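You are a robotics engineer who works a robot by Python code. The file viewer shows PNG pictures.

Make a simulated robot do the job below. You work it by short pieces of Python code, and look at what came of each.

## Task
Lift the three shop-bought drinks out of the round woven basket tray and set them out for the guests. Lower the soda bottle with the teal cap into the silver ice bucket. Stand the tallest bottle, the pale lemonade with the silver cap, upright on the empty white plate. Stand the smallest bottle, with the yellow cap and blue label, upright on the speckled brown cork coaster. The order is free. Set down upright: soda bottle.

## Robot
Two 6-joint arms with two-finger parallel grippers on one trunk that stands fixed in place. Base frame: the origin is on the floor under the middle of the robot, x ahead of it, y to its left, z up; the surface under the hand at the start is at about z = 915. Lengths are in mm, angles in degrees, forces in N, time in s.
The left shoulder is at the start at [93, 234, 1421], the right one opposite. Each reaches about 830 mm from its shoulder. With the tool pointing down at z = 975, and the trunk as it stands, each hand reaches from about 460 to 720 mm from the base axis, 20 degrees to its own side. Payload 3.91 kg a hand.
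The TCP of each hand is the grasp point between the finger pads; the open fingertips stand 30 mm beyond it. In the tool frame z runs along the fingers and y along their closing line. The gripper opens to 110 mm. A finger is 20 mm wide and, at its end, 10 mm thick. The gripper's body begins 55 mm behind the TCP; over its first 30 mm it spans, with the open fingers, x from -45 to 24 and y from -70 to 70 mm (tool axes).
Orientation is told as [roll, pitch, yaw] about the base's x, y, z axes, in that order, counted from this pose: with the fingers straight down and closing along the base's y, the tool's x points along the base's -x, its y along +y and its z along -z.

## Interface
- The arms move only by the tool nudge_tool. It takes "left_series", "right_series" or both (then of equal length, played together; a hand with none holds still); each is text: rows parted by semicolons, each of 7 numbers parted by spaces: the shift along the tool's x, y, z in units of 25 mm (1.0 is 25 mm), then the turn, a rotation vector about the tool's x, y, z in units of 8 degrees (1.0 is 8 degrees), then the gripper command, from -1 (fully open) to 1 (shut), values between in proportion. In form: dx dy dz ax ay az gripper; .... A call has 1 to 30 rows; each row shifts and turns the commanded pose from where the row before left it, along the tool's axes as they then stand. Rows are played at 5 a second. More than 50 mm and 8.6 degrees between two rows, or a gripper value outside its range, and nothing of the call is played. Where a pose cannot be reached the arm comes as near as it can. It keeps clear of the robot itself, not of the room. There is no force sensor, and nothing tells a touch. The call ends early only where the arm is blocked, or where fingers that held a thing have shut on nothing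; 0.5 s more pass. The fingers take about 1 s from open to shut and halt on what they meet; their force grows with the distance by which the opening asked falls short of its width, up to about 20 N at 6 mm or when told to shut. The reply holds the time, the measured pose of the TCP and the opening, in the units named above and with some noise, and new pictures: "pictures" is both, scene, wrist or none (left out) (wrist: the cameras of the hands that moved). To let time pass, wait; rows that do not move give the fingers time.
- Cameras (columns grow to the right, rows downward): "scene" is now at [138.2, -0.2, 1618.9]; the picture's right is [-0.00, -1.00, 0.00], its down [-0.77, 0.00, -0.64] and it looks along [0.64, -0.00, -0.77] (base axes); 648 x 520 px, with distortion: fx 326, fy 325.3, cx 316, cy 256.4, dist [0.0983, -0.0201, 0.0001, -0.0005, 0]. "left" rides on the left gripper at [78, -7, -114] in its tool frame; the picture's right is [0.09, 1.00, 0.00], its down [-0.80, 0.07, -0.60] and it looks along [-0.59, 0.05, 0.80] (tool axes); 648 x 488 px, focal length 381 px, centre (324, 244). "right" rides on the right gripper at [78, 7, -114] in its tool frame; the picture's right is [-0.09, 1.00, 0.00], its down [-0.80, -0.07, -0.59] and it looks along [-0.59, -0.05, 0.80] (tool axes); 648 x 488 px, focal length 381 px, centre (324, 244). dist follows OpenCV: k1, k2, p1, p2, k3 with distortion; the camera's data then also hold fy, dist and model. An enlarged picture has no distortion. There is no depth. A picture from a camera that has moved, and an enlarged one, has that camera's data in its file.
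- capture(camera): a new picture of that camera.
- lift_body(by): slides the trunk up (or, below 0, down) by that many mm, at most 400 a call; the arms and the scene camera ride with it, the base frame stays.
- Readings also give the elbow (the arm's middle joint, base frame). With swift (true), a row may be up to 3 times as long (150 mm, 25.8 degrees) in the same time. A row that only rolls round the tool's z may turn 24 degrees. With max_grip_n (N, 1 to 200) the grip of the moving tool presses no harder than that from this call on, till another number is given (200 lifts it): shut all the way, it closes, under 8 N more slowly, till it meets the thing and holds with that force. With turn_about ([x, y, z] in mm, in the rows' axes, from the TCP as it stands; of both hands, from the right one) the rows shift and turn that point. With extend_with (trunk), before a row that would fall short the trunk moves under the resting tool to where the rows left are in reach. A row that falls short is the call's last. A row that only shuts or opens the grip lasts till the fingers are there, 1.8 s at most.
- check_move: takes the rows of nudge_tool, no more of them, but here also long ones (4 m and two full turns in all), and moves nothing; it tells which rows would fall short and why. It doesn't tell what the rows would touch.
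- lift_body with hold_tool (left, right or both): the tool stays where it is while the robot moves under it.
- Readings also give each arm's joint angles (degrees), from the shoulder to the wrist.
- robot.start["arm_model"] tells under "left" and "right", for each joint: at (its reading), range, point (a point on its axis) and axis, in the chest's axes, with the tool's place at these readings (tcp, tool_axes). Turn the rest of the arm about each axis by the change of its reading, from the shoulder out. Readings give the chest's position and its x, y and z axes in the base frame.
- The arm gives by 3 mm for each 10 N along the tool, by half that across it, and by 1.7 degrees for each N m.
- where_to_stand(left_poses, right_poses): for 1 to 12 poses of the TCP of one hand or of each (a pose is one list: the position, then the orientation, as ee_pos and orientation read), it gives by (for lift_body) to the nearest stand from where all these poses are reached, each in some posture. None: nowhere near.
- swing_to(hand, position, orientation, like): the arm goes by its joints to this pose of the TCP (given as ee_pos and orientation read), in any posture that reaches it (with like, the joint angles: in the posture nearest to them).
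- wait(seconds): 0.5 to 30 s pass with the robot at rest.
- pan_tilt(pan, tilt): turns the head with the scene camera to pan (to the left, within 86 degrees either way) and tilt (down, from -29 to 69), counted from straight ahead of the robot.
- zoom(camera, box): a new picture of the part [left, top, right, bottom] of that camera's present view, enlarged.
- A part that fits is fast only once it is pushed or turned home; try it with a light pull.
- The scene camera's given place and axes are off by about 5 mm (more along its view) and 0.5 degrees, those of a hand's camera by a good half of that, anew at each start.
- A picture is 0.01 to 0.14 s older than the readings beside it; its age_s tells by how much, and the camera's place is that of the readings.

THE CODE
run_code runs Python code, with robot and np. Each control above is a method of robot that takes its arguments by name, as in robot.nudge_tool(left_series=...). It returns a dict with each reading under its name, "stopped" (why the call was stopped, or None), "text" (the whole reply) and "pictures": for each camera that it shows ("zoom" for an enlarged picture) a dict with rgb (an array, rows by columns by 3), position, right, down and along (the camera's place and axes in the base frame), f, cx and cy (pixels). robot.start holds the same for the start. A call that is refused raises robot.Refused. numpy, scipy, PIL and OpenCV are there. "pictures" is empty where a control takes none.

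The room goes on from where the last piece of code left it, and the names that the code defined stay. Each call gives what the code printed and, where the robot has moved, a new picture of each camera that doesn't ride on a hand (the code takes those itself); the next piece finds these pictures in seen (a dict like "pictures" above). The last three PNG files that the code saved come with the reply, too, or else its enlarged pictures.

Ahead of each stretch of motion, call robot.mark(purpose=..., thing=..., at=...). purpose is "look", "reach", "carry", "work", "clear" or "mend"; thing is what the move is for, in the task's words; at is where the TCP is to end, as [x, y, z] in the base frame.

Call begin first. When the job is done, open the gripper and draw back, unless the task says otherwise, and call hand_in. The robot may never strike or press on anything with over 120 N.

Request:
begin()

```text
The code runs in /workdir/runs/start0.
t: 0.0
left_ee_pos: [642.3, 234.7, 1116.4]
left_orientation: [-0.1, 0.0, 0.0]
left_width: 109.8
left_joint angles: [48.0, 11.2, 0.0, 68.4, 13.5, -115.0, 8.2]
left_elbow: [366.9, 269.3, 1203.2]
right_ee_pos: [640.5, -234.3, 1117.1]
right_orientation: [-0.1, 0.1, 0.0]
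right_width: 110.0
right_joint angles: [48.0, 11.1, 0.0, 68.5, 13.4, -115.1, 8.2]
right_elbow: [364.8, -267.9, 1203.0]
trunk travel left (down, up): [-910.0, 30.0]
chest position: [6.6, -0.1, 1414.6]
chest axes: [[1.0, 0.0, -0.0054], [0.0, 1.0, 0.0], [0.0054, 0.0, 1.0]]
head pan, tilt: [-0.2, 49.9]
at 0 s; pictures: scene
```

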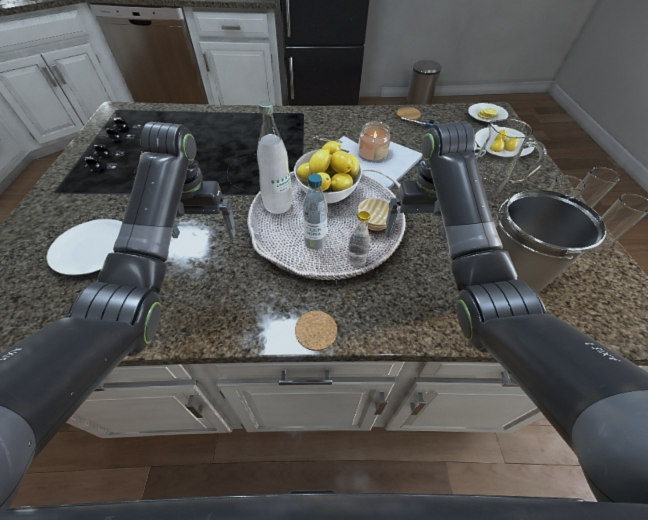

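```python
import numpy as np, cv2
from PIL import Image
print(robot.start.keys())
for k,v in robot.start.items():
    if k not in('pictures','text'): print(k,v)
p=robot.start['pictures']['scene']
print({k:v for k,v in p.items() if k!='rgb'})
z1=robot.zoom(camera='scene',box=[230,90,430,290])
z2=robot.zoom(camera='scene',box=[460,140,648,320])
z3=robot.zoom(camera='scene',box=[20,180,200,320])
print({k:v for k,v in z1['pictures']['zoom'].items() if k!='rgb'})
```

```text
dict_keys(['stopped', 'text', 't', 'left_ee_pos', 'left_orientation', 'left_width', 'left_joint angles', 'left_elbow', 'right_ee_pos', 'right_orientation', 'right_width', 'right_joint angles', 'right_elbow', 'trunk travel left (down, up)', 'chest position', 'chest axes', 'head pan, tilt', 'pictures', 'arm_model'])
stopped None
t 0.0
left_ee_pos [642.3, 234.7, 1116.4]
left_orientation [-0.1, 0.0, 0.0]
left_width 109.8
left_joint angles [48.0, 11.2, 0.0, 68.4, 13.5, -115.0, 8.2]
left_elbow [366.9, 269.3, 1203.2]
right_ee_pos [640.5, -234.3, 1117.1]
right_orientation [-0.1, 0.1, 0.0]
right_width 110.0
right_joint angles [48.0, 11.1, 0.0, 68.5, 13.4, -115.1, 8.2]
right_elbow [364.8, -267.9, 1203.0]
trunk travel left (down, up) [-910.0, 30.0]
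chest position [6.6, -0.1, 1414.6]
chest axes [[1.0, 0.0, -0.0054], [0.0, 1.0, 0.0], [0.0054, 0.0, 1.0]]
head pan, tilt [-0.2, 49.9]
arm_model {'left': {'at': [48.0, 11.16, 0.0, 68.38, 13.45, -114.96, 8.22], 'range': [[-66.0, 170.0], [-23.0, 147.0], [0.0, 0.0], [2.0, 144.0], [-164.0, 164.0], [-115.0, 115.0], [-172.0, 172.0]], 'point': [[72.4, 165.0, 0.6], [85.2, 233.6, 6.2], [163.5, 245.3, -62.8], [359.5, 269.1, -209.3], [451.3, 260.5, -186.9], [627.4, 234.9, -101.9], [628.0, 234.9, -156.9]], 'axis': [[0.0013, -0.9689, -0.2474], [0.6653, -0.1838, 0.7236], [0.0, 0.0, 0.0], [-0.0399, -0.9766, -0.2115], [-0.8931, 0.1297, -0.4307], [-0.143, -0.9897, -0.0015], [-0.0098, -0.0001, 1.0]], 'slides': [False, False, False, False, False, False, False], 'tcp': [629.3, 234.9, -291.9], 'tool_axes': [[-1.0, 0.0, -0.0098], [0.0, 1.0, 0.0001], [0.0098, 0.0001, -1.0]]}, 'right': {'at': [48.01, 11.15, 0.0, 68.49, 13.41, -115.1, 8.16], 'range': [[-66.0, 170.0], [-23.0, 147.0], [0.0, 0.0], [2.0, 144.0], [-164.0, 164.0], [-115.0, 115.0], [-172.0, 172.0]], 'point': [[72.4, -165.0, 0.6], [85.2, -233.6, 6.2], [163.5, -245.3, -62.8], [359.5, -269.0, -209.2], [451.3, -260.3, -186.6], [627.2, -234.6, -101.4], [627.7, -234.7, -156.4]], 'axis': [[-0.0013, -0.9689, 0.2474], [-0.6651, -0.1839, -0.7237], [0.0, 0.0, 0.0], [0.04, -0.9766, 0.2113], [0.8922, 0.1302, 0.4325], [0.1433, -0.9897, 0.0023], [0.0093, -0.0009, -1.0]], 'slides': [False, False, False, False, False, False, False], 'tcp': [629.0, -234.8, -291.3], 'tool_axes': [[-1.0, -0.0015, -0.0093], [-0.0014, 1.0, -0.0009], [0.0093, -0.0009, -1.0]]}}
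{'position': array([ 1.3820e+02, -2.0000e-01,  1.6189e+03]), 'right': array([-0.0027, -1.    ,  0.    ]), 'down': array([-0.7679,  0.0021, -0.6406]), 'along': array([ 0.6406, -0.0018, -0.7679]), 'f': 326.0, 'cx': 316.0, 'cy': 256.4, 'fy': 325.3, 'dist': array([ 0.0983, -0.0201,  0.0001, -0.0005,  0.    ]), 'model': 'radial', 'age_s': 0.028}
{'position': array([ 1.3820e+02, -2.0000e-01,  1.6189e+03]), 'right': array([-0.0027, -1.    ,  0.    ]), 'down': array([-0.7679,  0.0021, -0.6406]), 'along': array([ 0.6406, -0.0018, -0.7679]), 'f': 861.7, 'cx': 287.7, 'cy': 430.8, 'age_s': 0.028}
at 0 s; pictures: 002_zoom.png, 003_zoom.png, 004_zoom.png
```

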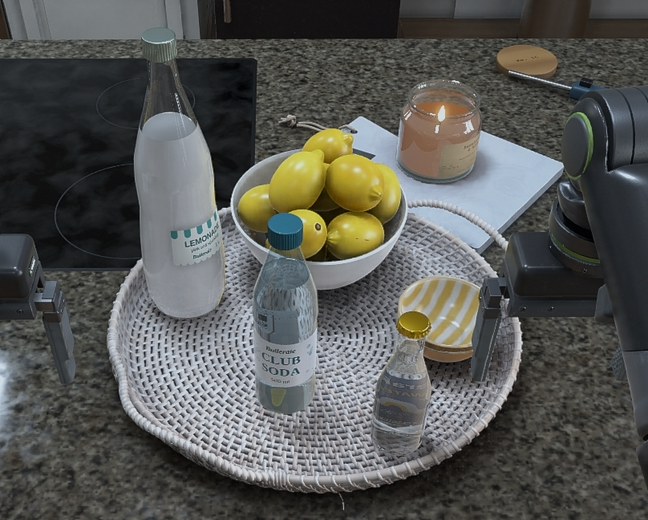

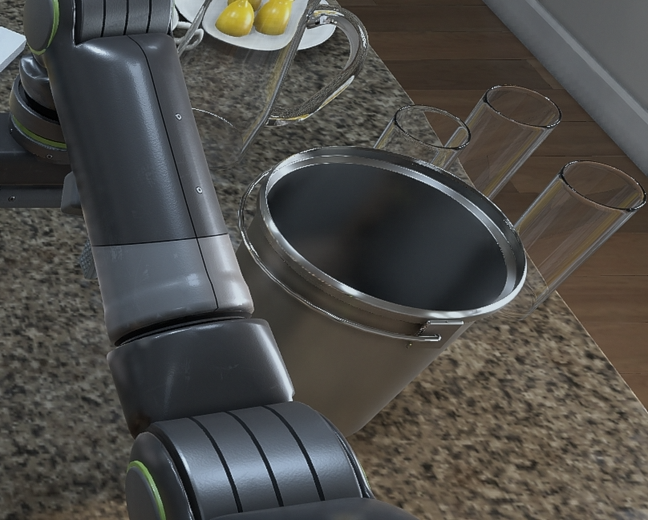

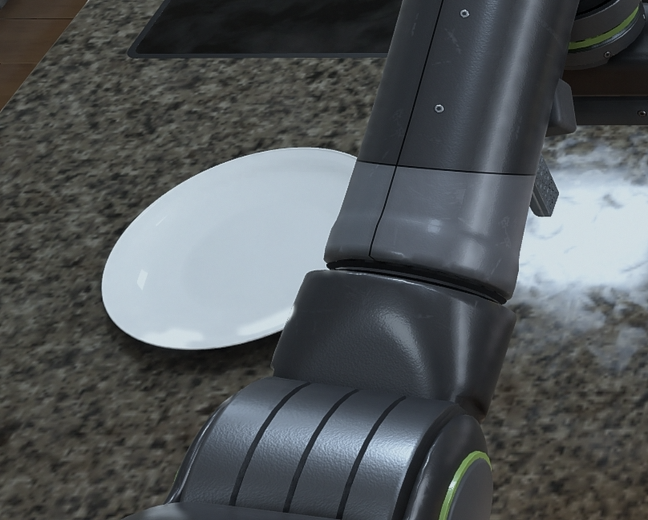

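```python
def ray(p,u,v):
    if 'dist' in p and p.get('dist') is not None:
        K=np.array([[p['f'],0,p['cx']],[0,p['fy'],p['cy']],[0,0,1]])
        x,y=cv2.undistortPointsIter(np.array([[[u,v]]],float),K,np.array(p['dist']),None,None,(3,100,1e-9))[0,0]
    else:
        x=(u-p['cx'])/p['f']; y=(v-p['cy'])/p['f']
    d=x*np.array(p['right'])+y*np.array(p['down'])+np.array(p['along'])
    return np.array(p['position'],float),d/np.linalg.norm(d)
def onz(p,u,v,z):
    o,d=ray(p,u,v); return o+d*(z-o[2])/d[2]
def proj(p,P):
    q=np.array(P,float)-p['position']
    x=q@p['right']/(q@p['along']); y=q@p['down']/(q@p['along'])
    if p.get('dist') is not None:
        k1,k2,p1,p2,k3=p['dist']; r2=x*x+y*y; s=1+k1*r2+k2*r2*r2+k3*r2**3
        x,y=x*s+2*p1*x*y+p2*(r2+2*x*x), y*s+p1*(r2+2*y*y)+2*p2*x*y
        return np.stack([p['cx']+p['f']*x,p['cy']+p['fy']*y],-1)
    return np.stack([p['cx']+p['f']*x,p['cy']+p['f']*y],-1)
def tri(rays):
    A=np.zeros((3,3));b=np.zeros(3)
    for o,d in rays:
        M=np.eye(3)-np.outer(d,d);A+=M;b+=M@o
    X=np.linalg.solve(A,b)
    return X,[round(float(np.linalg.norm(np.cross(X-o,d))),1) for o,d in rays]
def save(p,n,s=1):
    im=Image.fromarray(p['rgb'] if isinstance(p,dict) else p)
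    if s!=1: im=im.resize((int(im.width*s),int(im.height*s)),Image.LANCZOS)
    im.save(n)
np.set_printoptions(precision=2,suppress=True)
S0=robot.start['pictures']['scene']
Z1,Z2,Z3=[z['pictures']['zoom'] for z in (z1,z2,z3)]
L0=robot.capture(camera='left')['pictures']['left']
R0=robot.capture(camera='right')['pictures']['right']
save(L0,'L0.png');save(R0,'R0.png')
for q in (L0,R0): print({k:v for k,v in q.items() if k!='rgb'})
```

```text
{'position': array([ 562.3,  229.3, 1230.4]), 'right': array([-0.09,  1.  ,  0.  ]), 'down': array([0.8 , 0.07, 0.59]), 'along': array([ 0.59,  0.05, -0.81]), 'f': 381.3, 'cx': 324.0, 'cy': 244.0, 'age_s': 0.034}
{'position': array([ 562.6, -228.9, 1230.1]), 'right': array([ 0.09,  1.  , -0.  ]), 'down': array([ 0.8 , -0.07,  0.59]), 'along': array([ 0.59, -0.05, -0.8 ]), 'f': 381.3, 'cx': 324.0, 'cy': 244.0, 'age_s': 0.042}
at 0 s; pictures: L0.png, R0.png
```

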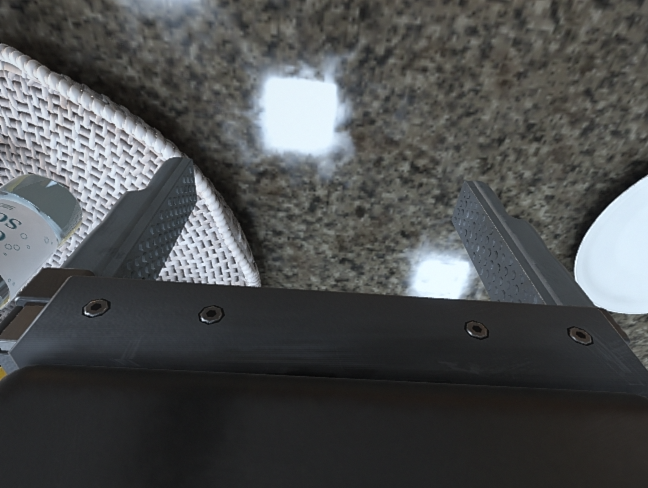

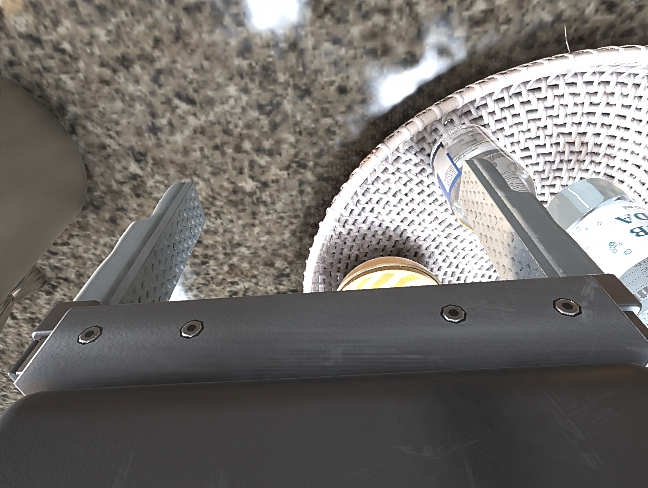

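```python
def zoom(cam,box,name=None):
    p=robot.zoom(camera=cam,box=box)['pictures']['zoom']
    if name: save(p,name)
    return p
ZA=zoom('scene',[205,95,345,220],'ZA.png')
ZB=zoom('scene',[265,168,365,258],'ZB.png')
ZC=zoom('scene',[320,205,400,275],'ZC.png')
for q in (ZA,ZB,ZC): print(q['f'],q['cx'],q['cy'],q['rgb'].shape)
```

```text
1386.9 495.5 672.8 (520, 648, 3)
1889.9 329.8 510.1 (520, 648, 3)
2420.2 -0.7 381.2 (520, 648, 3)
at 0 s; pictures: ZA.png, ZB.png, ZC.png
```

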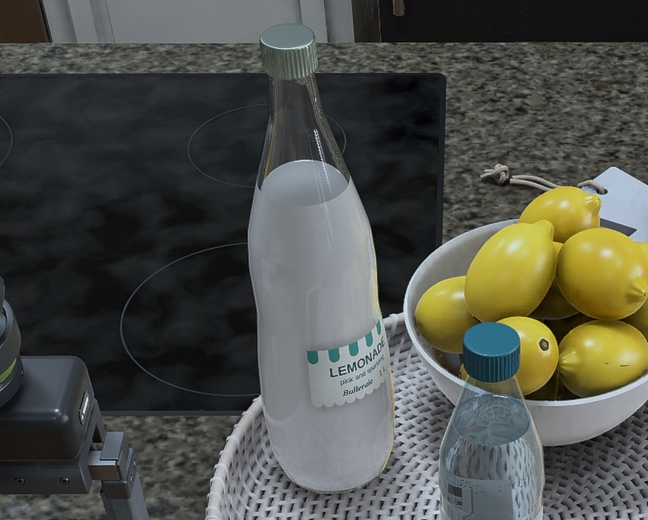

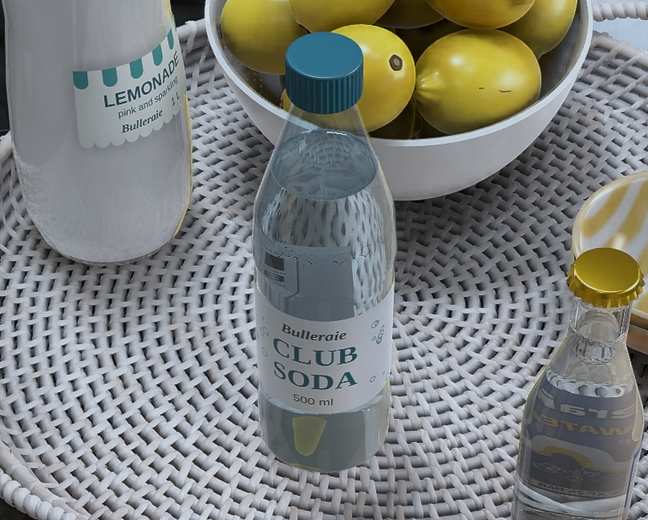

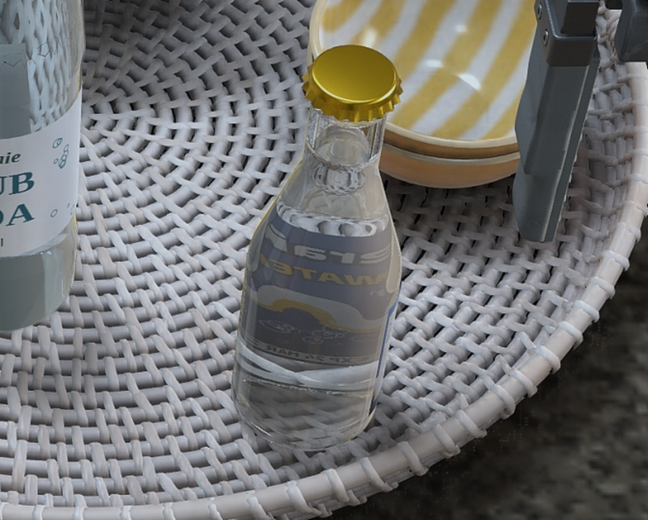

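```python
def axis_h(p,u,v,xy):
    o,d=ray(p,u,v); t=((np.array(xy)-o[:2])@d[:2])/(d[:2]@d[:2]); X=o+t*d
    return X, t*(d@p['along'])
for nm,p,front,r,top,wtop,wid in [('lem',ZA,(335,492),40,(287,37),56,(264,393,430)),('soda',ZB,(323,471),29,(324,55),78,(258,391,370)),('small',ZC,(296,452),24,(353,74),92,(233,380,375))]:
    F=onz(p,*front,922); dd=F[:2]-p['position'][:2]; dd/=np.linalg.norm(dd)
    C=F[:2]+dd*r
    T,dep=axis_h(p,*top,C)
    M,dep2=axis_h(p,(wid[0]+wid[1])/2,wid[2],C)
    print(nm,F,C,T,'capw',wtop*dep/p['f'],'body',M,(wid[1]-wid[0])*dep2/p['f'])
ZD=zoom('scene',[276,298,356,362],'ZD.png')
ZE=zoom('scene',[480,175,630,300],'ZE.png')
ZF=zoom('scene',[35,200,145,290],'ZF.png')
```

```text
lem [892.76 115.53 922.  ] [932.3  121.59] [ 932.85  117.89 1239.41] capw 32.31236916247847 body [932.4  120.92 947.21] 95.2771484854627
soda [744.46   1.42 922.  ] [773.46   1.5 ] [ 773.46    0.39 1146.69] capw 31.761240511508646 body [773.46   0.57 962.8 ] 64.09426568864498
small [ 685.53 -110.35  922.  ] [ 709.05 -115.08] [ 709.09 -114.9  1087.55] capw 29.420260786253294 body [ 709.14 -114.65  937.69] 53.99987632640527
at 0 s; pictures: ZD.png, ZE.png, ZF.png
```

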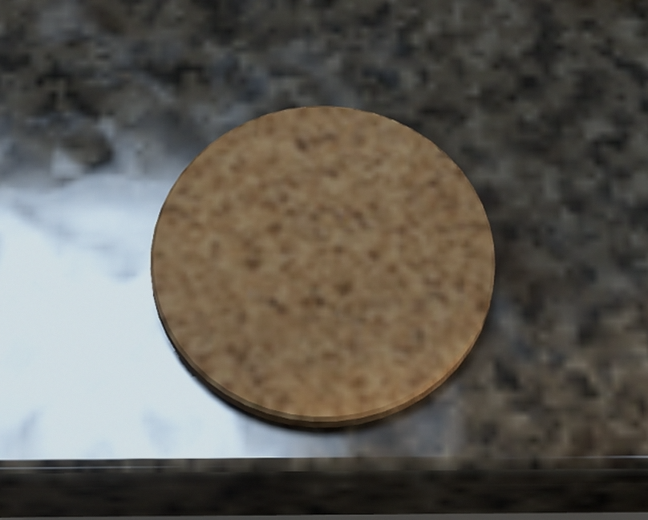

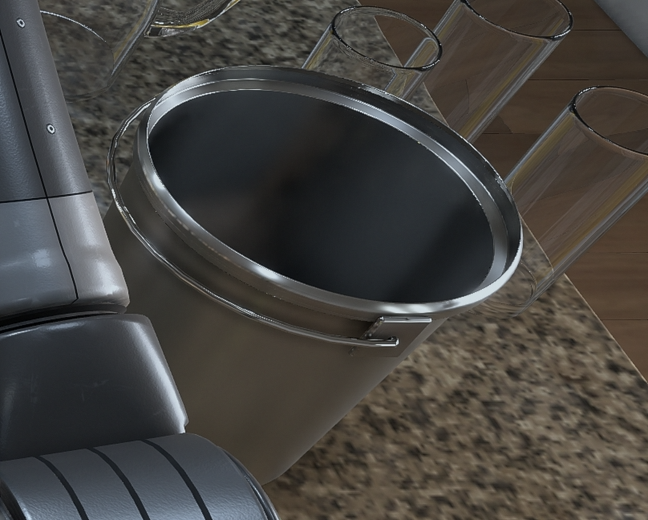

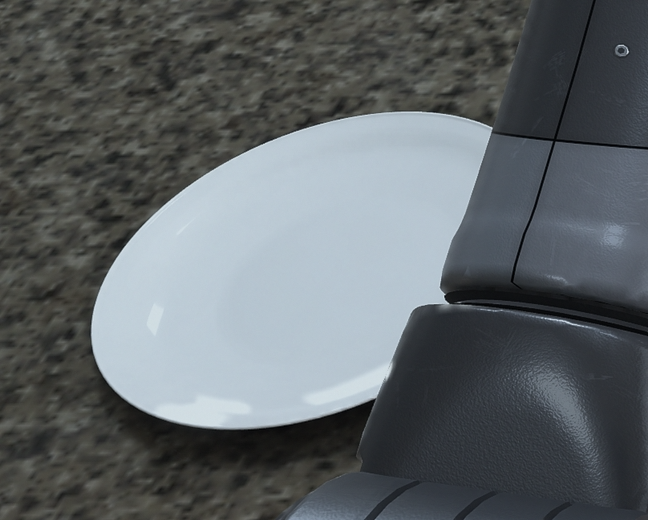

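```python
from scipy.optimize import least_squares
def circ(p,pts,z):
    P=np.array([onz(p,u,v,z)[:2] for u,v in pts])
    f=lambda c: np.linalg.norm(P-c[:2],axis=1)-c[2]
    r=least_squares(f,[*P.mean(0),50]); return r.x,np.abs(r.fun).max()
print('coaster',circ(ZD,[(151,262),(323,106),(495,262),(323,418),(200,152),(446,153)],921))
plate_pts=[(91,335),(110,272),(160,209),(240,155),(320,124),(410,111),(490,126),(120,396),(170,421),(240,429),(310,420),(370,402)]
for z in (925,935,945): print('plate',z,circ(ZF,plate_pts,z))
rim=[(139,135),(160,93),(210,71),(270,65),(340,77),(410,104),(480,153),(516,205),(522,245),(500,287),(450,311),(400,315),(330,305),(260,282),(200,243),(155,190)]
for z in (1080,1100,1120,1140,1160): print('bucket',z,circ(ZE,rim,z))
ZL=zoom('left',[520,150,648,340],'ZL.png')
ZR=zoom('right',[0,50,260,340],'ZR.png')
ZR2=zoom('right',[400,90,648,300],'ZR2.png')
```

```text
coaster (array([498.02,  -0.99,  49.63]), np.float64(0.18925337925684715))
plate 925 (array([760.35, 612.33, 102.42]), np.float64(0.8208576811135657))
plate 935 (array([751.38, 603.5 , 100.95]), np.float64(0.8090280566593577))
plate 945 (array([742.41, 594.67,  99.47]), np.float64(0.7971984311767812))
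bucket 1080 (array([ 701.47, -542.69,   99.62]), np.float64(3.193720823683279))
bucket 1100 (array([ 680.57, -522.56,   95.92]), np.float64(3.0751934221149497))
bucket 1120 (array([ 659.67, -502.43,   92.22]), np.float64(2.956666020243233))
bucket 1140 (array([ 638.76, -482.29,   88.53]), np.float64(2.838138618645786))
bucket 1160 (array([ 617.86, -462.16,   84.83]), np.float64(2.7196112180676977))
at 0 s; pictures: ZL.png, ZR.png, ZR2.png
```

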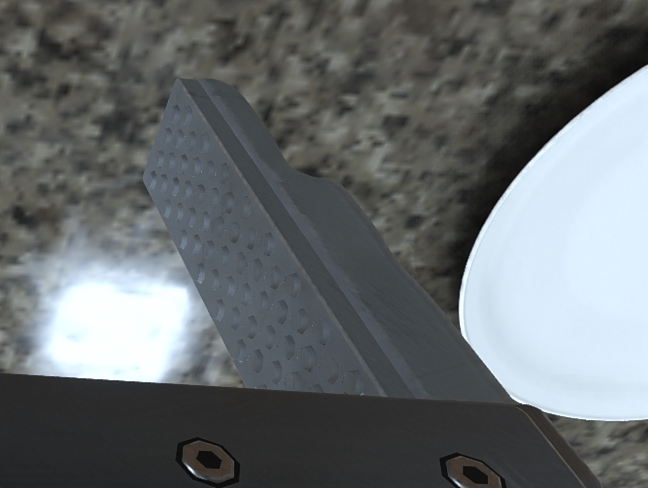

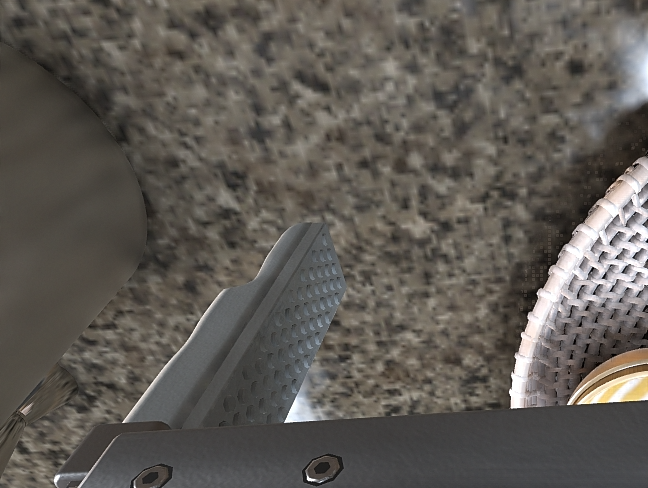

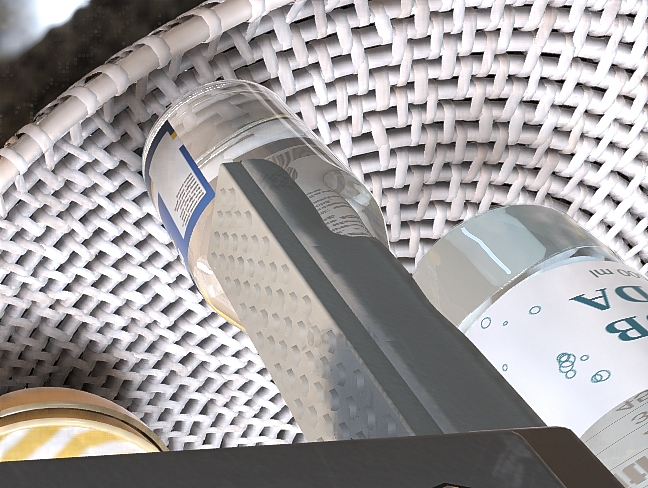

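```python
plL=[(646,66),(600,94),(550,137),(500,198),(470,255),(459,310),(466,342),(560,413),(610,420)]
def fp(c):
    P=np.array([onz(ZF,u,v,c[3])[:2] for u,v in plate_pts]+[onz(ZL,u,v,c[3])[:2] for u,v in plL])
    return np.linalg.norm(P-c[:2],axis=1)-c[2]
r=least_squares(fp,[750,600,100,935]);print('plate',r.x,r.fun)
bb=[(0,38),(50,68),(100,115),(135,170),(147,225),(141,258)]
print('bucket base',circ(ZR,bb,916),[onz(ZR,u,v,916)[:2] for u,v in bb])
print('scene base pt',onz(ZE,265,483,916))
# bottle axes as planes from right cam
def circle_pts(c,r,z,n=72):
    a=np.linspace(0,2*np.pi,n); return np.stack([c[0]+r*np.cos(a),c[1]+r*np.sin(a),np.full(n,z)],1)
def overlay(p,circs,name,s=1.5):
    im=cv2.resize(p['rgb'].copy(),None,fx=s,fy=s,interpolation=cv2.INTER_CUBIC)
    for c,r,z in circs:
        P=circle_pts(c,r,z)
        if ((P-p['position'])@p['along']).min()<10: continue
        uv=(proj(p,P)+.5)*s-.5
        cv2.polylines(im,[np.round(uv*16).astype(np.int32)],False,(255,0,0),1,cv2.LINE_AA,4)
    if name: Image.fromarray(im).save(name)
    return im
soda=(774,1); small=(709,-115); lem=(936,120)
C=[(soda,29,922),(soda,32,935),(soda,32,1040),(soda,16,1146),(small,24,922),(small,27,935),(small,27,1000),(small,14,1087),(lem,42,922),(lem,47,945),(lem,47,1100),(lem,16,1238)]
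overlay(ZR2,C,'o1.png')
ZL2=zoom('left',[0,140,200,330])
overlay(ZL2,C,'o2.png')
overlay(Z1,C,'o3.png');
```

```text
plate [738.44 587.1  100.99 947.82] [ 2.    2.33  3.64  3.15  1.96 -0.13 -3.5   0.06 -1.92 -3.64 -4.81 -5.17
  1.9   3.76  4.1   3.43  2.83  2.    0.42 -5.5  -6.92]
bucket base (array([ 672.3 , -530.32,   78.86]), np.float64(0.38423516270390223)) [array([ 609.1 , -483.58]), array([ 623.64, -467.93]), array([ 646.86, -455.5 ]), array([ 675.69, -451.61]), array([ 706.71, -459.79]), array([ 726.43, -472.59])]
scene base pt [ 608.6  -552.62  916.  ]
at 0 s; pictures: o1.png, o2.png, o3.png
```

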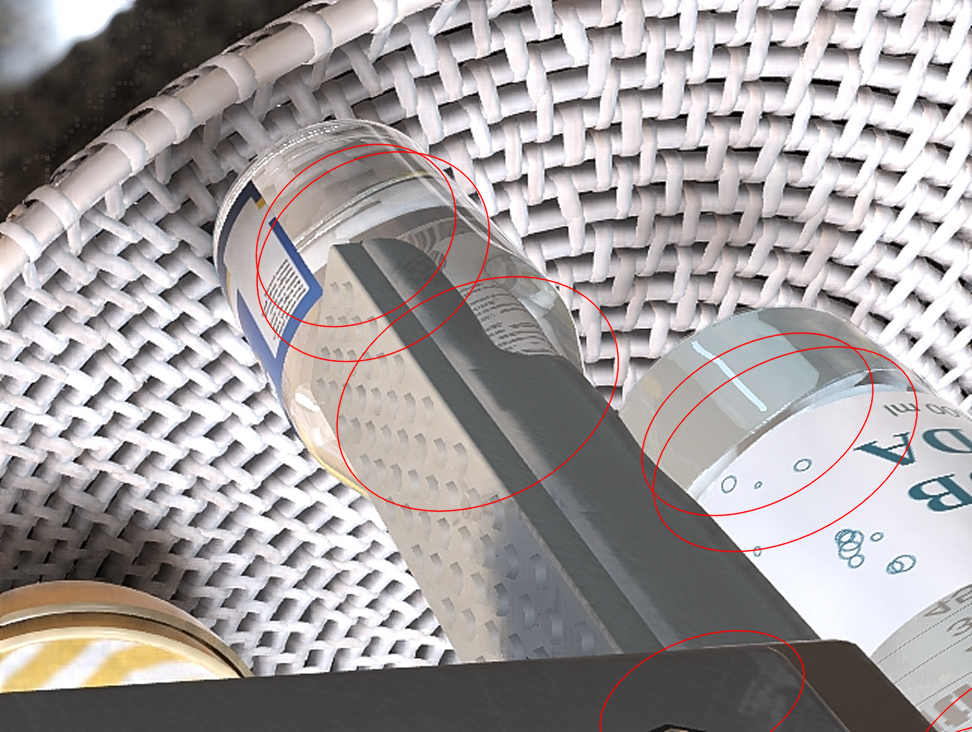

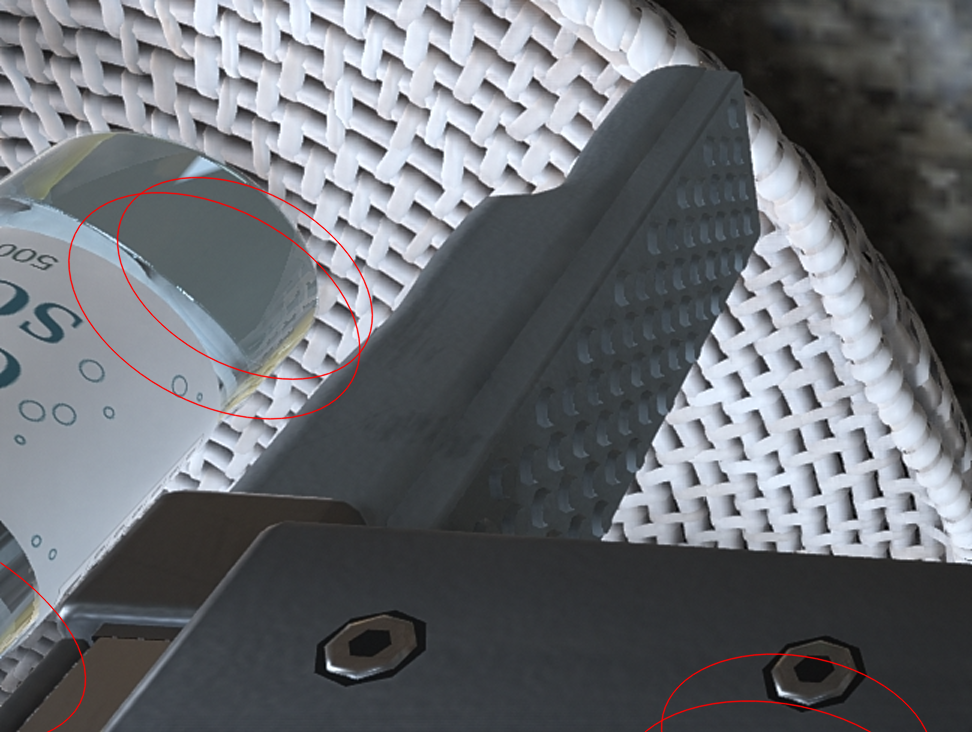

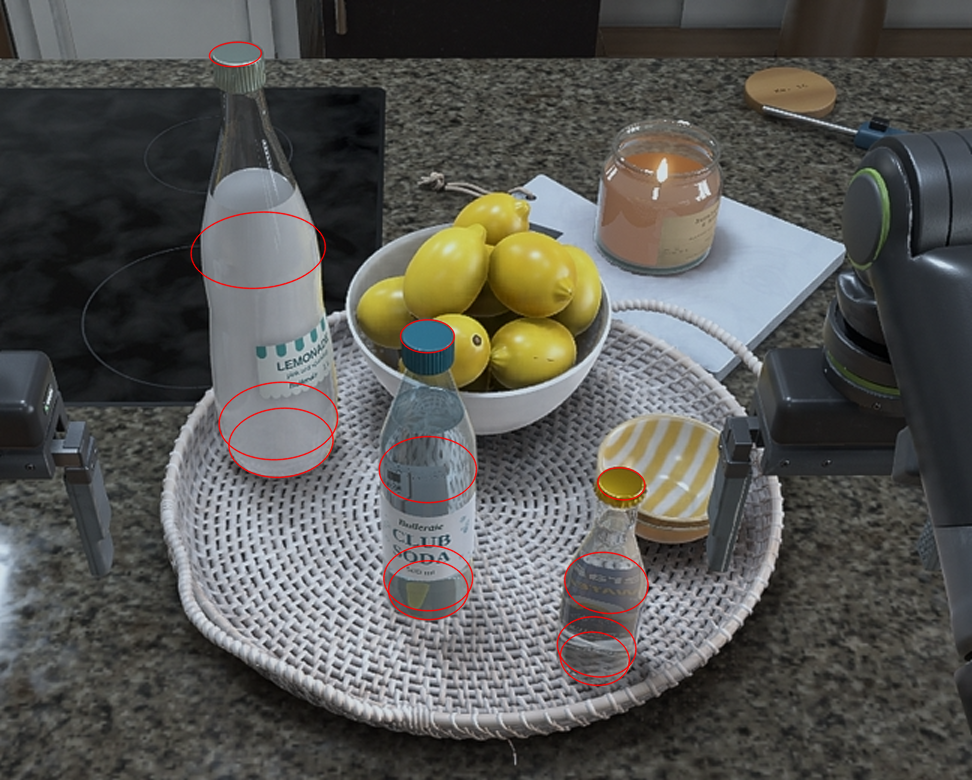

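```python
def ortho(p,xr,yr,z,res=1.0):
    xs=np.arange(xr[1],xr[0],-res); ys=np.arange(yr[1],yr[0],-res)
    X,Y=np.meshgrid(xs,ys,indexing='ij')
    P=np.stack([X,Y,np.full_like(X,z)],-1).reshape(-1,3)
    uv=proj(p,P).reshape(*X.shape,2).astype(np.float32)
    return cv2.remap(p['rgb'],uv[...,0],uv[...,1],cv2.INTER_LINEAR)
SZL=zoom('scene',[130,190,330,350]); SZR=zoom('scene',[310,190,510,350])
a=ortho(SZL,(500,900),(-30,470),915); b=ortho(L0,(500,900),(-30,470),915)
c=ortho(SZR,(500,900),(-470,30),915); d=ortho(R0,(500,900),(-470,30),915)
save(np.vstack([np.hstack([a,c]),np.hstack([b,d])]),'o1.png',1.3)
```

```text
at 0 s; pictures: o1.png
```

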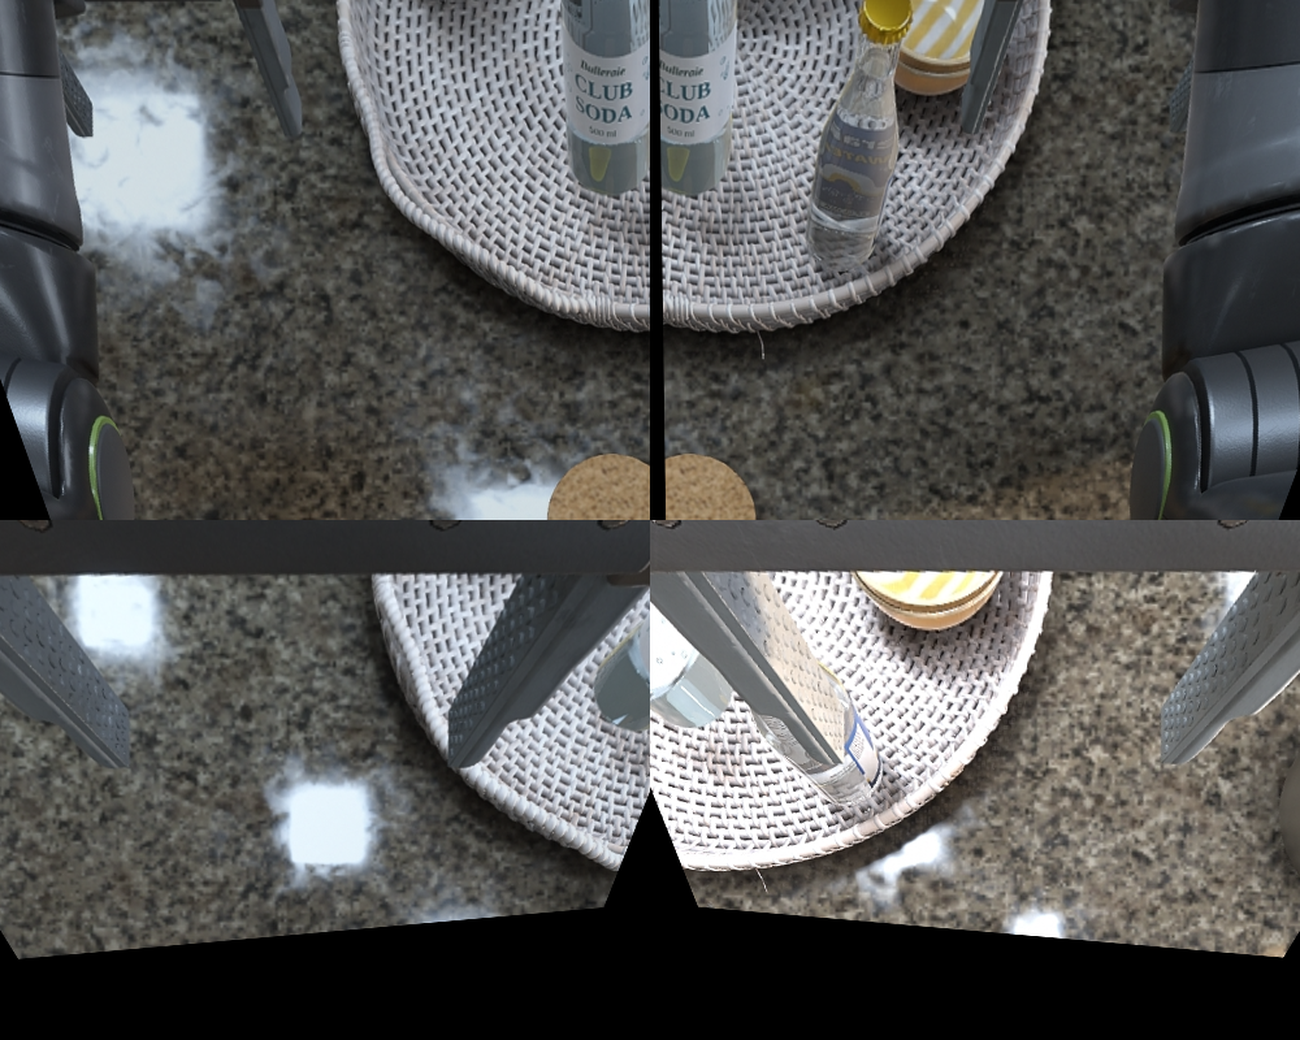

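```python
def hp(im):
    g=np.log(cv2.cvtColor(im,cv2.COLOR_RGB2GRAY).astype(np.float32)+10)
    return cv2.GaussianBlur(g,(0,0),1.2)-cv2.GaussianBlur(g,(0,0),6)
def match(pa,pb,xr,yr,z,win=20,srch=25,step=20,thr=0.6):
    A=hp(ortho(pa,xr,yr,z));B=hp(ortho(pb,xr,yr,z));out=[]
    for i in range(win+srch,A.shape[0]-win-srch,step):
        for j in range(win+srch,A.shape[1]-win-srch,step):
            T=B[i-win:i+win+1,j-win:j+win+1]
            if T.std()<0.03 or T.std()>0.25: continue
            R=cv2.matchTemplate(A[i-win-srch:i+win+srch+1,j-win-srch:j+win+srch+1],T,cv2.TM_CCOEFF_NORMED)
            _,m,_,(u,v)=cv2.minMaxLoc(R)
            if m<thr or min(u,v)==0 or max(u,v)==2*srch: continue
            R2=R.copy();R2[max(0,v-5):v+6,max(0,u-5):u+6]=-1
            if R2.max()>m-0.2: continue
            du=(R[v,u-1]-R[v,u+1])/(2*(R[v,u-1]-2*m+R[v,u+1]));dv=(R[v-1,u]-R[v+1,u])/(2*(R[v-1,u]-2*m+R[v+1,u]))
            Pb=np.array([xr[1]-i,yr[1]-j,z],float);Pa=Pb-np.array([v+dv-srch,u+du-srch,0])
            out.append((Pa,Pb,m,proj(pa,Pa),proj(pb,Pb)))
    return out
ML=match(SZL,L0,(520,900),(0,480),915); MR=match(SZR,R0,(520,900),(-480,0),915)
for M in (ML,MR):
    print(len(M))
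    for Pa,Pb,m,_,_ in M[::3]: print(Pb[:2],(Pa-Pb)[:2],round(m,2))
```

```text
88
[835. 335.] [ 8.94 11.21] 0.63
[835. 275.] [ 8.21 11.31] 0.79
[815. 255.] [ 8.23 10.49] 0.74
[795. 255.] [ 8.09 10.28] 0.85
[775. 275.] [ 7.8  10.67] 0.77
[775. 215.] [ 7.75 10.21] 0.98
[755. 275.] [ 7.35 10.31] 0.78
[755. 215.] [ 7.64 10.03] 0.99
[735. 275.] [7.25 9.81] 0.81
[735. 215.] [7.43 9.84] 0.96
[715. 295.] [7.09 9.38] 0.6
[715. 235.] [7.22 9.89] 0.87
[715. 175.] [7.26 9.97] 0.77
[695. 275.] [7.6  9.65] 0.85
[695. 155.] [7.31 9.95] 0.84
[675. 355.] [6.22 9.62] 0.72
[675. 255.] [6.09 8.78] 0.6
[675. 115.] [7.3 9.5] 0.94
[655. 335.] [6.3  9.29] 0.82
[655. 275.] [6.53 9.22] 0.88
[655. 115.] [7.18 9.19] 0.98
[635. 355.] [6.32 9.24] 0.95
[635. 295.] [6.38 9.08] 0.95
[635. 175.] [7.04 9.14] 0.84
[635. 115.] [7.14 9.02] 0.98
[635.  55.] [7.79 8.81] 0.91
[615. 335.] [6.29 8.9 ] 0.97
[615. 275.] [6.43 8.91] 0.97
[615. 215.] [6.91 8.58] 0.82
[595. 355.] [5.88 8.67] 0.65
90
[ 855. -325.] [ 7.67 11.74] 0.72
[ 835. -105.] [7.83 7.27] 0.84
[ 835. -345.] [ 7.96 11.58] 0.98
[ 815. -305.] [ 7.63 11.45] 0.93
[ 815. -365.] [ 7.92 11.55] 0.94
[ 795. -325.] [ 7.65 11.41] 0.98
[ 795. -385.] [ 7.49 11.28] 0.64
[ 775. -305.] [ 7.42 11.36] 0.97
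[ 775. -365.] [ 7.47 11.35] 0.8
[ 755. -305.] [ 7.29 11.23] 0.99
[ 755. -365.] [ 7.54 11.06] 0.66
[ 735. -285.] [ 7.04 11.12] 0.99
[ 735. -345.] [ 7.36 11.07] 0.94
[ 715. -265.] [ 6.78 11.09] 0.99
[ 715. -325.] [ 7.1 11. ] 1.0
[695. -45.] [8.9  4.98] 0.92
[ 695. -245.] [ 6.53 10.91] 0.95
[ 695. -305.] [ 6.85 10.95] 1.0
[ 695. -365.] [ 7.34 11.02] 0.71
[ 675. -265.] [ 6.57 10.9 ] 0.98
[ 675. -325.] [ 6.86 10.8 ] 0.99
[ 655. -225.] [ 6.24 10.86] 0.92
[ 655. -285.] [ 6.53 10.8 ] 0.98
[ 655. -345.] [ 6.86 10.69] 0.99
[ 635. -225.] [ 6.22 10.82] 0.95
[ 635. -285.] [ 6.45 10.63] 0.97
[ 635. -345.] [ 6.77 10.65] 0.98
[ 615. -185.] [ 6.   10.72] 0.82
[ 615. -245.] [ 6.05 10.85] 0.94
[ 615. -305.] [ 6.29 10.53] 0.93
at 0 s; pictures: none, as the robot has not moved
```

```python
from scipy.spatial.transform import Rotation as Rot
def corr(p,c):
    # c: 3 shifts (mm) + 3 rot (deg) in camera axes
    M=np.stack([p['right'],p['down'],p['along']],1).astype(float)
    U,_,Vt=np.linalg.svd(M);M=U@Vt
    q=dict(p);q['position']=np.array(p['position'])+M@c[:3]
    M2=M@Rot.from_rotvec(np.radians(c[3:6])).as_matrix()
    q['right'],q['down'],q['along']=M2.T
    return q
tc=np.array([850,-40])
ml=[m for m in ML if np.linalg.norm(m[1][:2]-tc)>265 and m[2]>0.8]; mr=[m for m in MR if np.linalg.norm(m[1][:2]-tc)>265 and m[2]>0.8]
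def res(x):
    cs,cl,cr,z=x[:6],x[6:12],x[12:18],x[18]
    r=[]
    a,b=corr(SZL,cs),corr(L0,cl)
    for m in ml: r+=list((onz(a,*m[3],z)-onz(b,*m[4],z))[:2]/0.5)
    a,b=corr(SZR,cs),corr(R0,cr)
    for m in mr: r+=list((onz(a,*m[3],z)-onz(b,*m[4],z))[:2]/0.5)
    r+=list(cs/np.array([4,4,6,.4,.4,.4]))+list(cl/np.array([2,2,3,.22,.22,.22]))+list(cr/np.array([2,2,3,.22,.22,.22]))+[(z-915)/3]
    return np.array(r)
r=least_squares(res,np.r_[np.zeros(18),915]);print(r.x,np.sqrt((r.fun[:-19]**2).mean())*.5)
CS,CL,CR,ZT=r.x[:6],r.x[6:12],r.x[12:18],r.x[18]
cS=lambda p:corr(p,CS);cL=lambda p:corr(p,CL);cR=lambda p:corr(p,CR)
for nm,p,front,r,top,wtop,wid in [('lem',ZA,(335,492),42,(287,37),56,(264,393,430)),('soda',ZB,(323,471),29,(324,55),78,(258,391,370)),('small',ZC,(296,452),24,(353,74),92,(233,380,375))]:
    p=cS(p)
    F=onz(p,*front,ZT+7); dd=F[:2]-p['position'][:2]; dd/=np.linalg.norm(dd)
    C=F[:2]+dd*r
    T,dep=axis_h(p,*top,C)
    M,dep2=axis_h(p,(wid[0]+wid[1])/2,wid[2],C)
    print(nm,F,C,T,'capw',wtop*dep/p['f'],'body',M,(wid[1]-wid[0])*dep2/p['f'])
def fp(c):
    P=np.array([onz(cS(ZF),u,v,c[3])[:2] for u,v in plate_pts]+[onz(cL(ZL),u,v,c[3])[:2] for u,v in plL])
    return np.linalg.norm(P-c[:2],axis=1)-c[2]
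r=least_squares(fp,[750,600,100,935]);print('plate',r.x,r.fun)
print('bucket base',circ(cR(ZR),bb,ZT+1))
for z in (1080,1100,1120,1140): print('bucket',z,circ(cS(ZE),rim,z))
print('coaster',circ(cS(ZD),[(151,262),(323,106),(495,262),(323,418),(200,152),(446,153)],ZT+6))
# tray floor height
for pa,pb,yr in((cS(SZR),cR(R0),(-280,60)),(cS(SZL),cL(L0),(-20,240))):
    M=match(pa,pb,(620,900),yr,922,win=14,srch=10,step=12,thr=0.7)
    for m in M:
        if np.linalg.norm(m[1][:2]-tc)<200:
            print(tri([ray(pa,*m[3]),ray(pb,*m[4])]),round(m[2],2))
```

```text
[  3.8   -0.29  -3.64  -0.35   0.35   0.16  -0.33   0.08   1.26  -0.14
   0.03  -0.     1.22  -0.07  -1.01   0.1    0.03  -0.02 914.39] 0.09896685811692442
lem [885.51 104.91 921.39] [927.07 110.95] [ 927.5   107.96 1237.9 ] capw 32.2478826976971 body [927.15 110.4  944.66] 95.31465815214443
soda [737.9   -8.09 921.39] [766.9   -8.29] [ 766.89   -8.62 1146.89] capw 31.68502626158385 body [766.89  -8.99 962.26] 64.05537521892686
small [ 678.84 -119.6   921.39] [ 702.31 -124.6 ] [ 702.52 -123.62 1087.78] capw 29.396432692300277 body [ 702.45 -123.97  937.08] 54.032496347196485
plate [742.15 588.47  99.05 939.65] [ 0.14 -0.91 -0.2  -0.2   0.03  0.44  0.22  0.37  0.06  0.08  0.37  1.12
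 -1.52  0.03  0.16 -0.37 -0.29  0.21 -0.16 -0.15  0.6 ]
bucket base (array([ 671.84, -529.89,   79.11]), np.float64(0.37689906151922514))
bucket 1080 (array([ 693.8 , -552.73,   99.63]), np.float64(3.041011612228658))
bucket 1100 (array([ 673.22, -532.47,   95.96]), np.float64(2.9287729761307872))
bucket 1120 (array([ 652.64, -512.22,   92.28]), np.float64(2.8165343372754705))
bucket 1140 (array([ 632.05, -491.97,   88.6 ]), np.float64(2.7042957011428115))
coaster (array([492.25,  -9.05,  49.65]), np.float64(0.269893528505321))
(array([826.32, -84.85, 923.58]), [0.3, 0.3]) 0.79
(array([826.56, -96.67, 923.34]), [0.2, 0.2]) 0.86
(array([ 826.64, -108.58,  923.26]), [0.2, 0.2]) 0.88
(array([ 826.78, -120.48,  923.21]), [0.1, 0.1]) 0.85
(array([ 814.83, -108.53,  923.15]), [0.2, 0.2]) 0.89
(array([802.82, -96.61, 923.24]), [0.2, 0.2]) 0.79
(array([ 767.57, -180.1 ,  922.65]), [0.0, 0.0]) 0.86
(array([ 767.47, -192.12,  922.68]), [0.1, 0.1]) 0.88
(array([ 767.95, -215.98,  922.15]), [0.0, 0.0]) 0.89
(array([ 755.6 , -192.08,  922.61]), [0.0, 0.0]) 0.9
(array([ 755.79, -204.02,  922.34]), [0.0, 0.0]) 0.95
(array([742.53, -25.51, 923.99]), [0.3, 0.3]) 0.77
(array([ 743.72, -204.02,  922.54]), [0.0, 0.0]) 0.93
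(array([730.59, -13.63, 924.08]), [0.2, 0.2]) 0.81
(array([730.63, -25.49, 923.96]), [0.3, 0.3]) 0.88
(array([730.64, -37.39, 923.92]), [0.3, 0.3]) 0.9
(array([718.75, -13.5 , 923.81]), [0.3, 0.3]) 0.92
(array([718.78, -25.4 , 923.78]), [0.3, 0.3]) 0.92
(array([718.71, -37.39, 923.88]), [0.3, 0.3]) 0.93
(array([718.82, -49.23, 923.81]), [0.2, 0.2]) 0.88
(array([706.87, -13.46, 923.78]), [0.3, 0.3]) 0.93
(array([706.82, -37.36, 923.81]), [0.3, 0.3]) 0.93
(array([706.75, -49.41, 924.1 ]), [0.3, 0.3]) 0.9
(array([706.73, -61.36, 924.22]), [0.2, 0.2]) 0.87
(array([706.84, -73.14, 923.92]), [0.3, 0.3]) 0.74
(array([ 706.72, -168.57,  924.42]), [0.2, 0.2]) 0.85
(array([694.92, -13.51, 923.84]), [0.3, 0.3]) 0.93
(array([694.86, -37.43, 923.92]), [0.3, 0.3]) 0.92
(array([694.82, -61.36, 924.15]), [0.3, 0.3]) 0.91
(array([683.05, -13.45, 923.8 ]), [0.2, 0.2]) 0.92
(array([682.97, -37.42, 923.96]), [0.3, 0.3]) 0.91
(array([683.1 , -73.06, 923.81]), [0.2, 0.2]) 0.92
(array([683.18, -84.91, 923.71]), [0.2, 0.2]) 0.87
(array([683.19, -96.84, 923.78]), [0.1, 0.1]) 0.79
(array([ 683.22, -108.75,  923.81]), [0.1, 0.1]) 0.76
(array([671.14, -13.41, 923.7 ]), [0.3, 0.3]) 0.89
(array([671.18, -25.33, 923.76]), [0.2, 0.2]) 0.89
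(array([671.07, -37.38, 923.88]), [0.3, 0.3]) 0.89
(array([826.9 , 108.5 , 923.29]), [0.0, 0.0]) 0.86
(array([803.25, 132.3 , 922.97]), [0.0, 0.0]) 0.92
(array([802.99, 120.46, 923.31]), [0.0, 0.0]) 0.84
(array([791.37, 132.27, 922.89]), [0.0, 0.0]) 0.87
(array([742.89,  37.11, 923.61]), [0.1, 0.1]) 0.93
(array([742.73,  25.33, 923.76]), [0.2, 0.2]) 0.91
(array([742.63,  13.53, 923.98]), [0.2, 0.2]) 0.81
(array([730.99,  37.07, 923.52]), [0.2, 0.2]) 0.97
(array([730.96,  25.16, 923.53]), [0.2, 0.2]) 0.96
(array([730.84,  13.35, 923.68]), [0.2, 0.2]) 0.85
(array([719.14,  48.92, 923.39]), [0.1, 0.1]) 0.98
(array([719.13,  36.97, 923.36]), [0.2, 0.2]) 0.98
(array([719.1 ,  25.06, 923.39]), [0.2, 0.2]) 0.97
(array([718.99,  13.25, 923.54]), [0.2, 0.2]) 0.94
(array([707.31,  72.73, 923.34]), [0.1, 0.1]) 0.96
(array([707.26,  48.87, 923.36]), [0.1, 0.1]) 0.97
(array([707.22,  36.96, 923.38]), [0.1, 0.1]) 0.97
(array([707.13,  25.11, 923.46]), [0.2, 0.2]) 0.96
(array([707.06,  13.24, 923.53]), [0.2, 0.2]) 0.94
(array([695.14,  72.98, 923.82]), [0.1, 0.1]) 0.93
(array([695.34,  60.8 , 923.37]), [0.1, 0.1]) 0.95
(array([695.31,  48.87, 923.32]), [0.1, 0.1]) 0.97
(array([695.26,  36.98, 923.36]), [0.2, 0.2]) 0.98
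(array([695.18,  25.13, 923.47]), [0.2, 0.2]) 0.96
(array([683.36,  36.91, 923.26]), [0.2, 0.2]) 0.97
(array([683.29,  25.04, 923.35]), [0.2, 0.2]) 0.96
(array([683.25,  13.15, 923.4 ]), [0.2, 0.2]) 0.96
(array([671.45,  24.93, 923.28]), [0.1, 0.1]) 0.81
at 0 s; pictures: none, as the robot has not moved
```

```python
AM=robot.start['arm_model']
def fk(hand,q,chest=None,cax=None,pts=False):
    m=AM[hand]; R=np.eye(3); t=np.zeros(3); P=[]
    for i in range(7):
        p=np.array(m['point'][i]); P.append(R@p+t)
        if i==2: continue
        a=np.array(m['axis'][i]); a=a/np.linalg.norm(a)
        th=np.radians(q[i]-m['at'][i]); K=np.array([[0,-a[2],a[1]],[a[2],0,-a[0]],[-a[1],a[0],0]])
        Ri=np.eye(3)+np.sin(th)*K+(1-np.cos(th))*K@K
        t=t+R@(p-Ri@p); R=R@Ri
    T=R@np.array(m['tcp'])+t; A=R@np.array(m['tool_axes']).T
    c=np.array(robot.start['chest position'] if chest is None else chest); Cx=np.array(robot.start['chest axes'] if cax is None else cax).T
    if pts: return c+Cx@T,Cx@A,[c+Cx@p for p in P]
    return c+Cx@T,Cx@A
print(fk('left',robot.start['left_joint angles']),fk('right',robot.start['right_joint angles']))
R0T=np.diag([-1.,1,-1])
def rpy2R(o): return Rot.from_euler('xyz',o,degrees=True).as_matrix()@R0T
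def R2rpy(R): return Rot.from_matrix(R@R0T.T).as_euler('xyz',degrees=True)
idx=[0,1,3,4,5,6]
def ik(hand,P,R,q0,dz=0,marg=0.0):
    rg=np.array(AM[hand]['range'])[idx]; ch=np.array(robot.start['chest position'])+[0,0,dz]
    def f(x):
        q=np.zeros(7);q[idx]=x;T,A=fk(hand,q,ch)
        return np.r_[T-P,Rot.from_matrix(A@R.T).as_rotvec()*300]
    x0=np.clip(np.array(q0,float)[idx],rg[:,0]+marg+.01,rg[:,1]-marg-.01)
    r=least_squares(f,x0,bounds=(rg[:,0]+marg,rg[:,1]-marg));q=np.zeros(7);q[idx]=r.x
    return q,np.linalg.norm(r.fun[:3]),np.degrees(np.linalg.norm(r.fun[3:])/300)
for z,dz in ((1215,-200),(1215,-100),(1215,-150),(1100,-300),(1100,-200),(1060,-300)):
  for tilt in (0,5,10,15):
    R=rpy2R([0,-90+tilt,-8.5])
    q,e,a=ik('left',np.array([920,107,z]),R,[80,0,0,20,0,-10,0],dz)
    print(z,dz,tilt,q,round(e,1),round(a,1))
Za=zoom('scene',[238,98,308,154],'o1.png');Zb=zoom('scene',[238,130,308,186],'o2.png');Zc=zoom('scene',[238,165,308,221],'o3.png')
```

```text
(array([ 634.23,  235.06, 1119.46]), array([[-1.,  0.,  0.],
       [ 0.,  1., -0.],
       [-0., -0., -1.]])) (array([ 633.94, -234.43, 1119.77]), array([[-1., -0.,  0.],
       [-0.,  1., -0.],
       [-0., -0., -1.]]))
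1215 -200 0 [87.52  5.67  0.    7.04 -8.92 -2.53 22.69] 1.9 0.0
1215 -200 5 [88.92  6.03  0.    7.04  7.6  -8.78  6.45] 2.4 0.0
1215 -200 10 [ 90.29   6.39   0.     7.04  10.52 -15.07   3.8 ] 4.6 0.1
1215 -200 15 [ 91.59   6.74   0.     7.04  11.82 -21.19   2.74] 8.6 0.3
1215 -100 0 [79.11  3.61  0.    7.04 21.09  6.   -8.91] 11.8 0.2
1215 -100 5 [ 80.51   3.93   0.     6.96 -63.74  -0.95  76.25] 10.0 0.1
1215 -100 10 [81.84  4.25  0.    7.04  4.55 -6.58  8.26] 9.8 0.1
1215 -100 15 [ 83.19   4.58   0.     7.04   8.79 -12.76   4.31] 11.5 0.2
1215 -150 0 [  83.29    4.6     0.      7.05 -140.14   -2.12  153.15] 5.0 0.1
1215 -150 5 [84.67  4.94  0.    7.04  1.05 -4.53 12.25] 4.3 0.0
1215 -150 10 [ 86.06   5.29   0.     7.04   8.42 -10.81   5.18] 5.4 0.1
1215 -150 15 [ 87.4    5.63   0.     7.04  10.54 -17.01   3.33] 8.2 0.2
1100 -300 0 [ 86.25   5.34   0.     7.02 -29.4   -1.42  42.95] 2.4 0.0
1100 -300 5 [87.65  5.7   0.    7.04  6.33 -7.5   7.51] 2.5 0.0
1100 -300 10 [ 89.02   6.05   0.     7.04   9.99 -13.8    4.12] 4.5 0.1
1100 -300 15 [ 90.34   6.4    0.     7.04  11.47 -19.95   2.89] 8.1 0.3
1100 -200 0 [77.89  3.33  0.    7.04 19.34  7.12 -7.41] 14.6 0.3
1100 -200 5 [  79.25    3.64    0.      7.02 -123.23   -1.31  135.49] 12.4 0.1
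1100 -200 10 [80.58  3.95  0.    7.04  2.5  -5.35 10.06] 11.9 0.0
1100 -200 15 [ 81.93   4.27   0.     7.04   8.13 -11.49   4.74] 13.2 0.2
1060 -300 0 [  82.87    4.5     0.      7.05 -144.52   -2.49  157.44] 5.5 0.1
1060 -300 5 [84.25  4.84  0.    7.04 -0.25 -4.12 13.47] 4.7 0.0
1060 -300 10 [ 85.63   5.18   0.     7.04   8.15 -10.38   5.37] 5.7 0.1
1060 -300 15 [ 86.98   5.52   0.     7.04  10.39 -16.58   3.41] 8.3 0.2
at 0 s; pictures: o1.png, o2.png, o3.png
```

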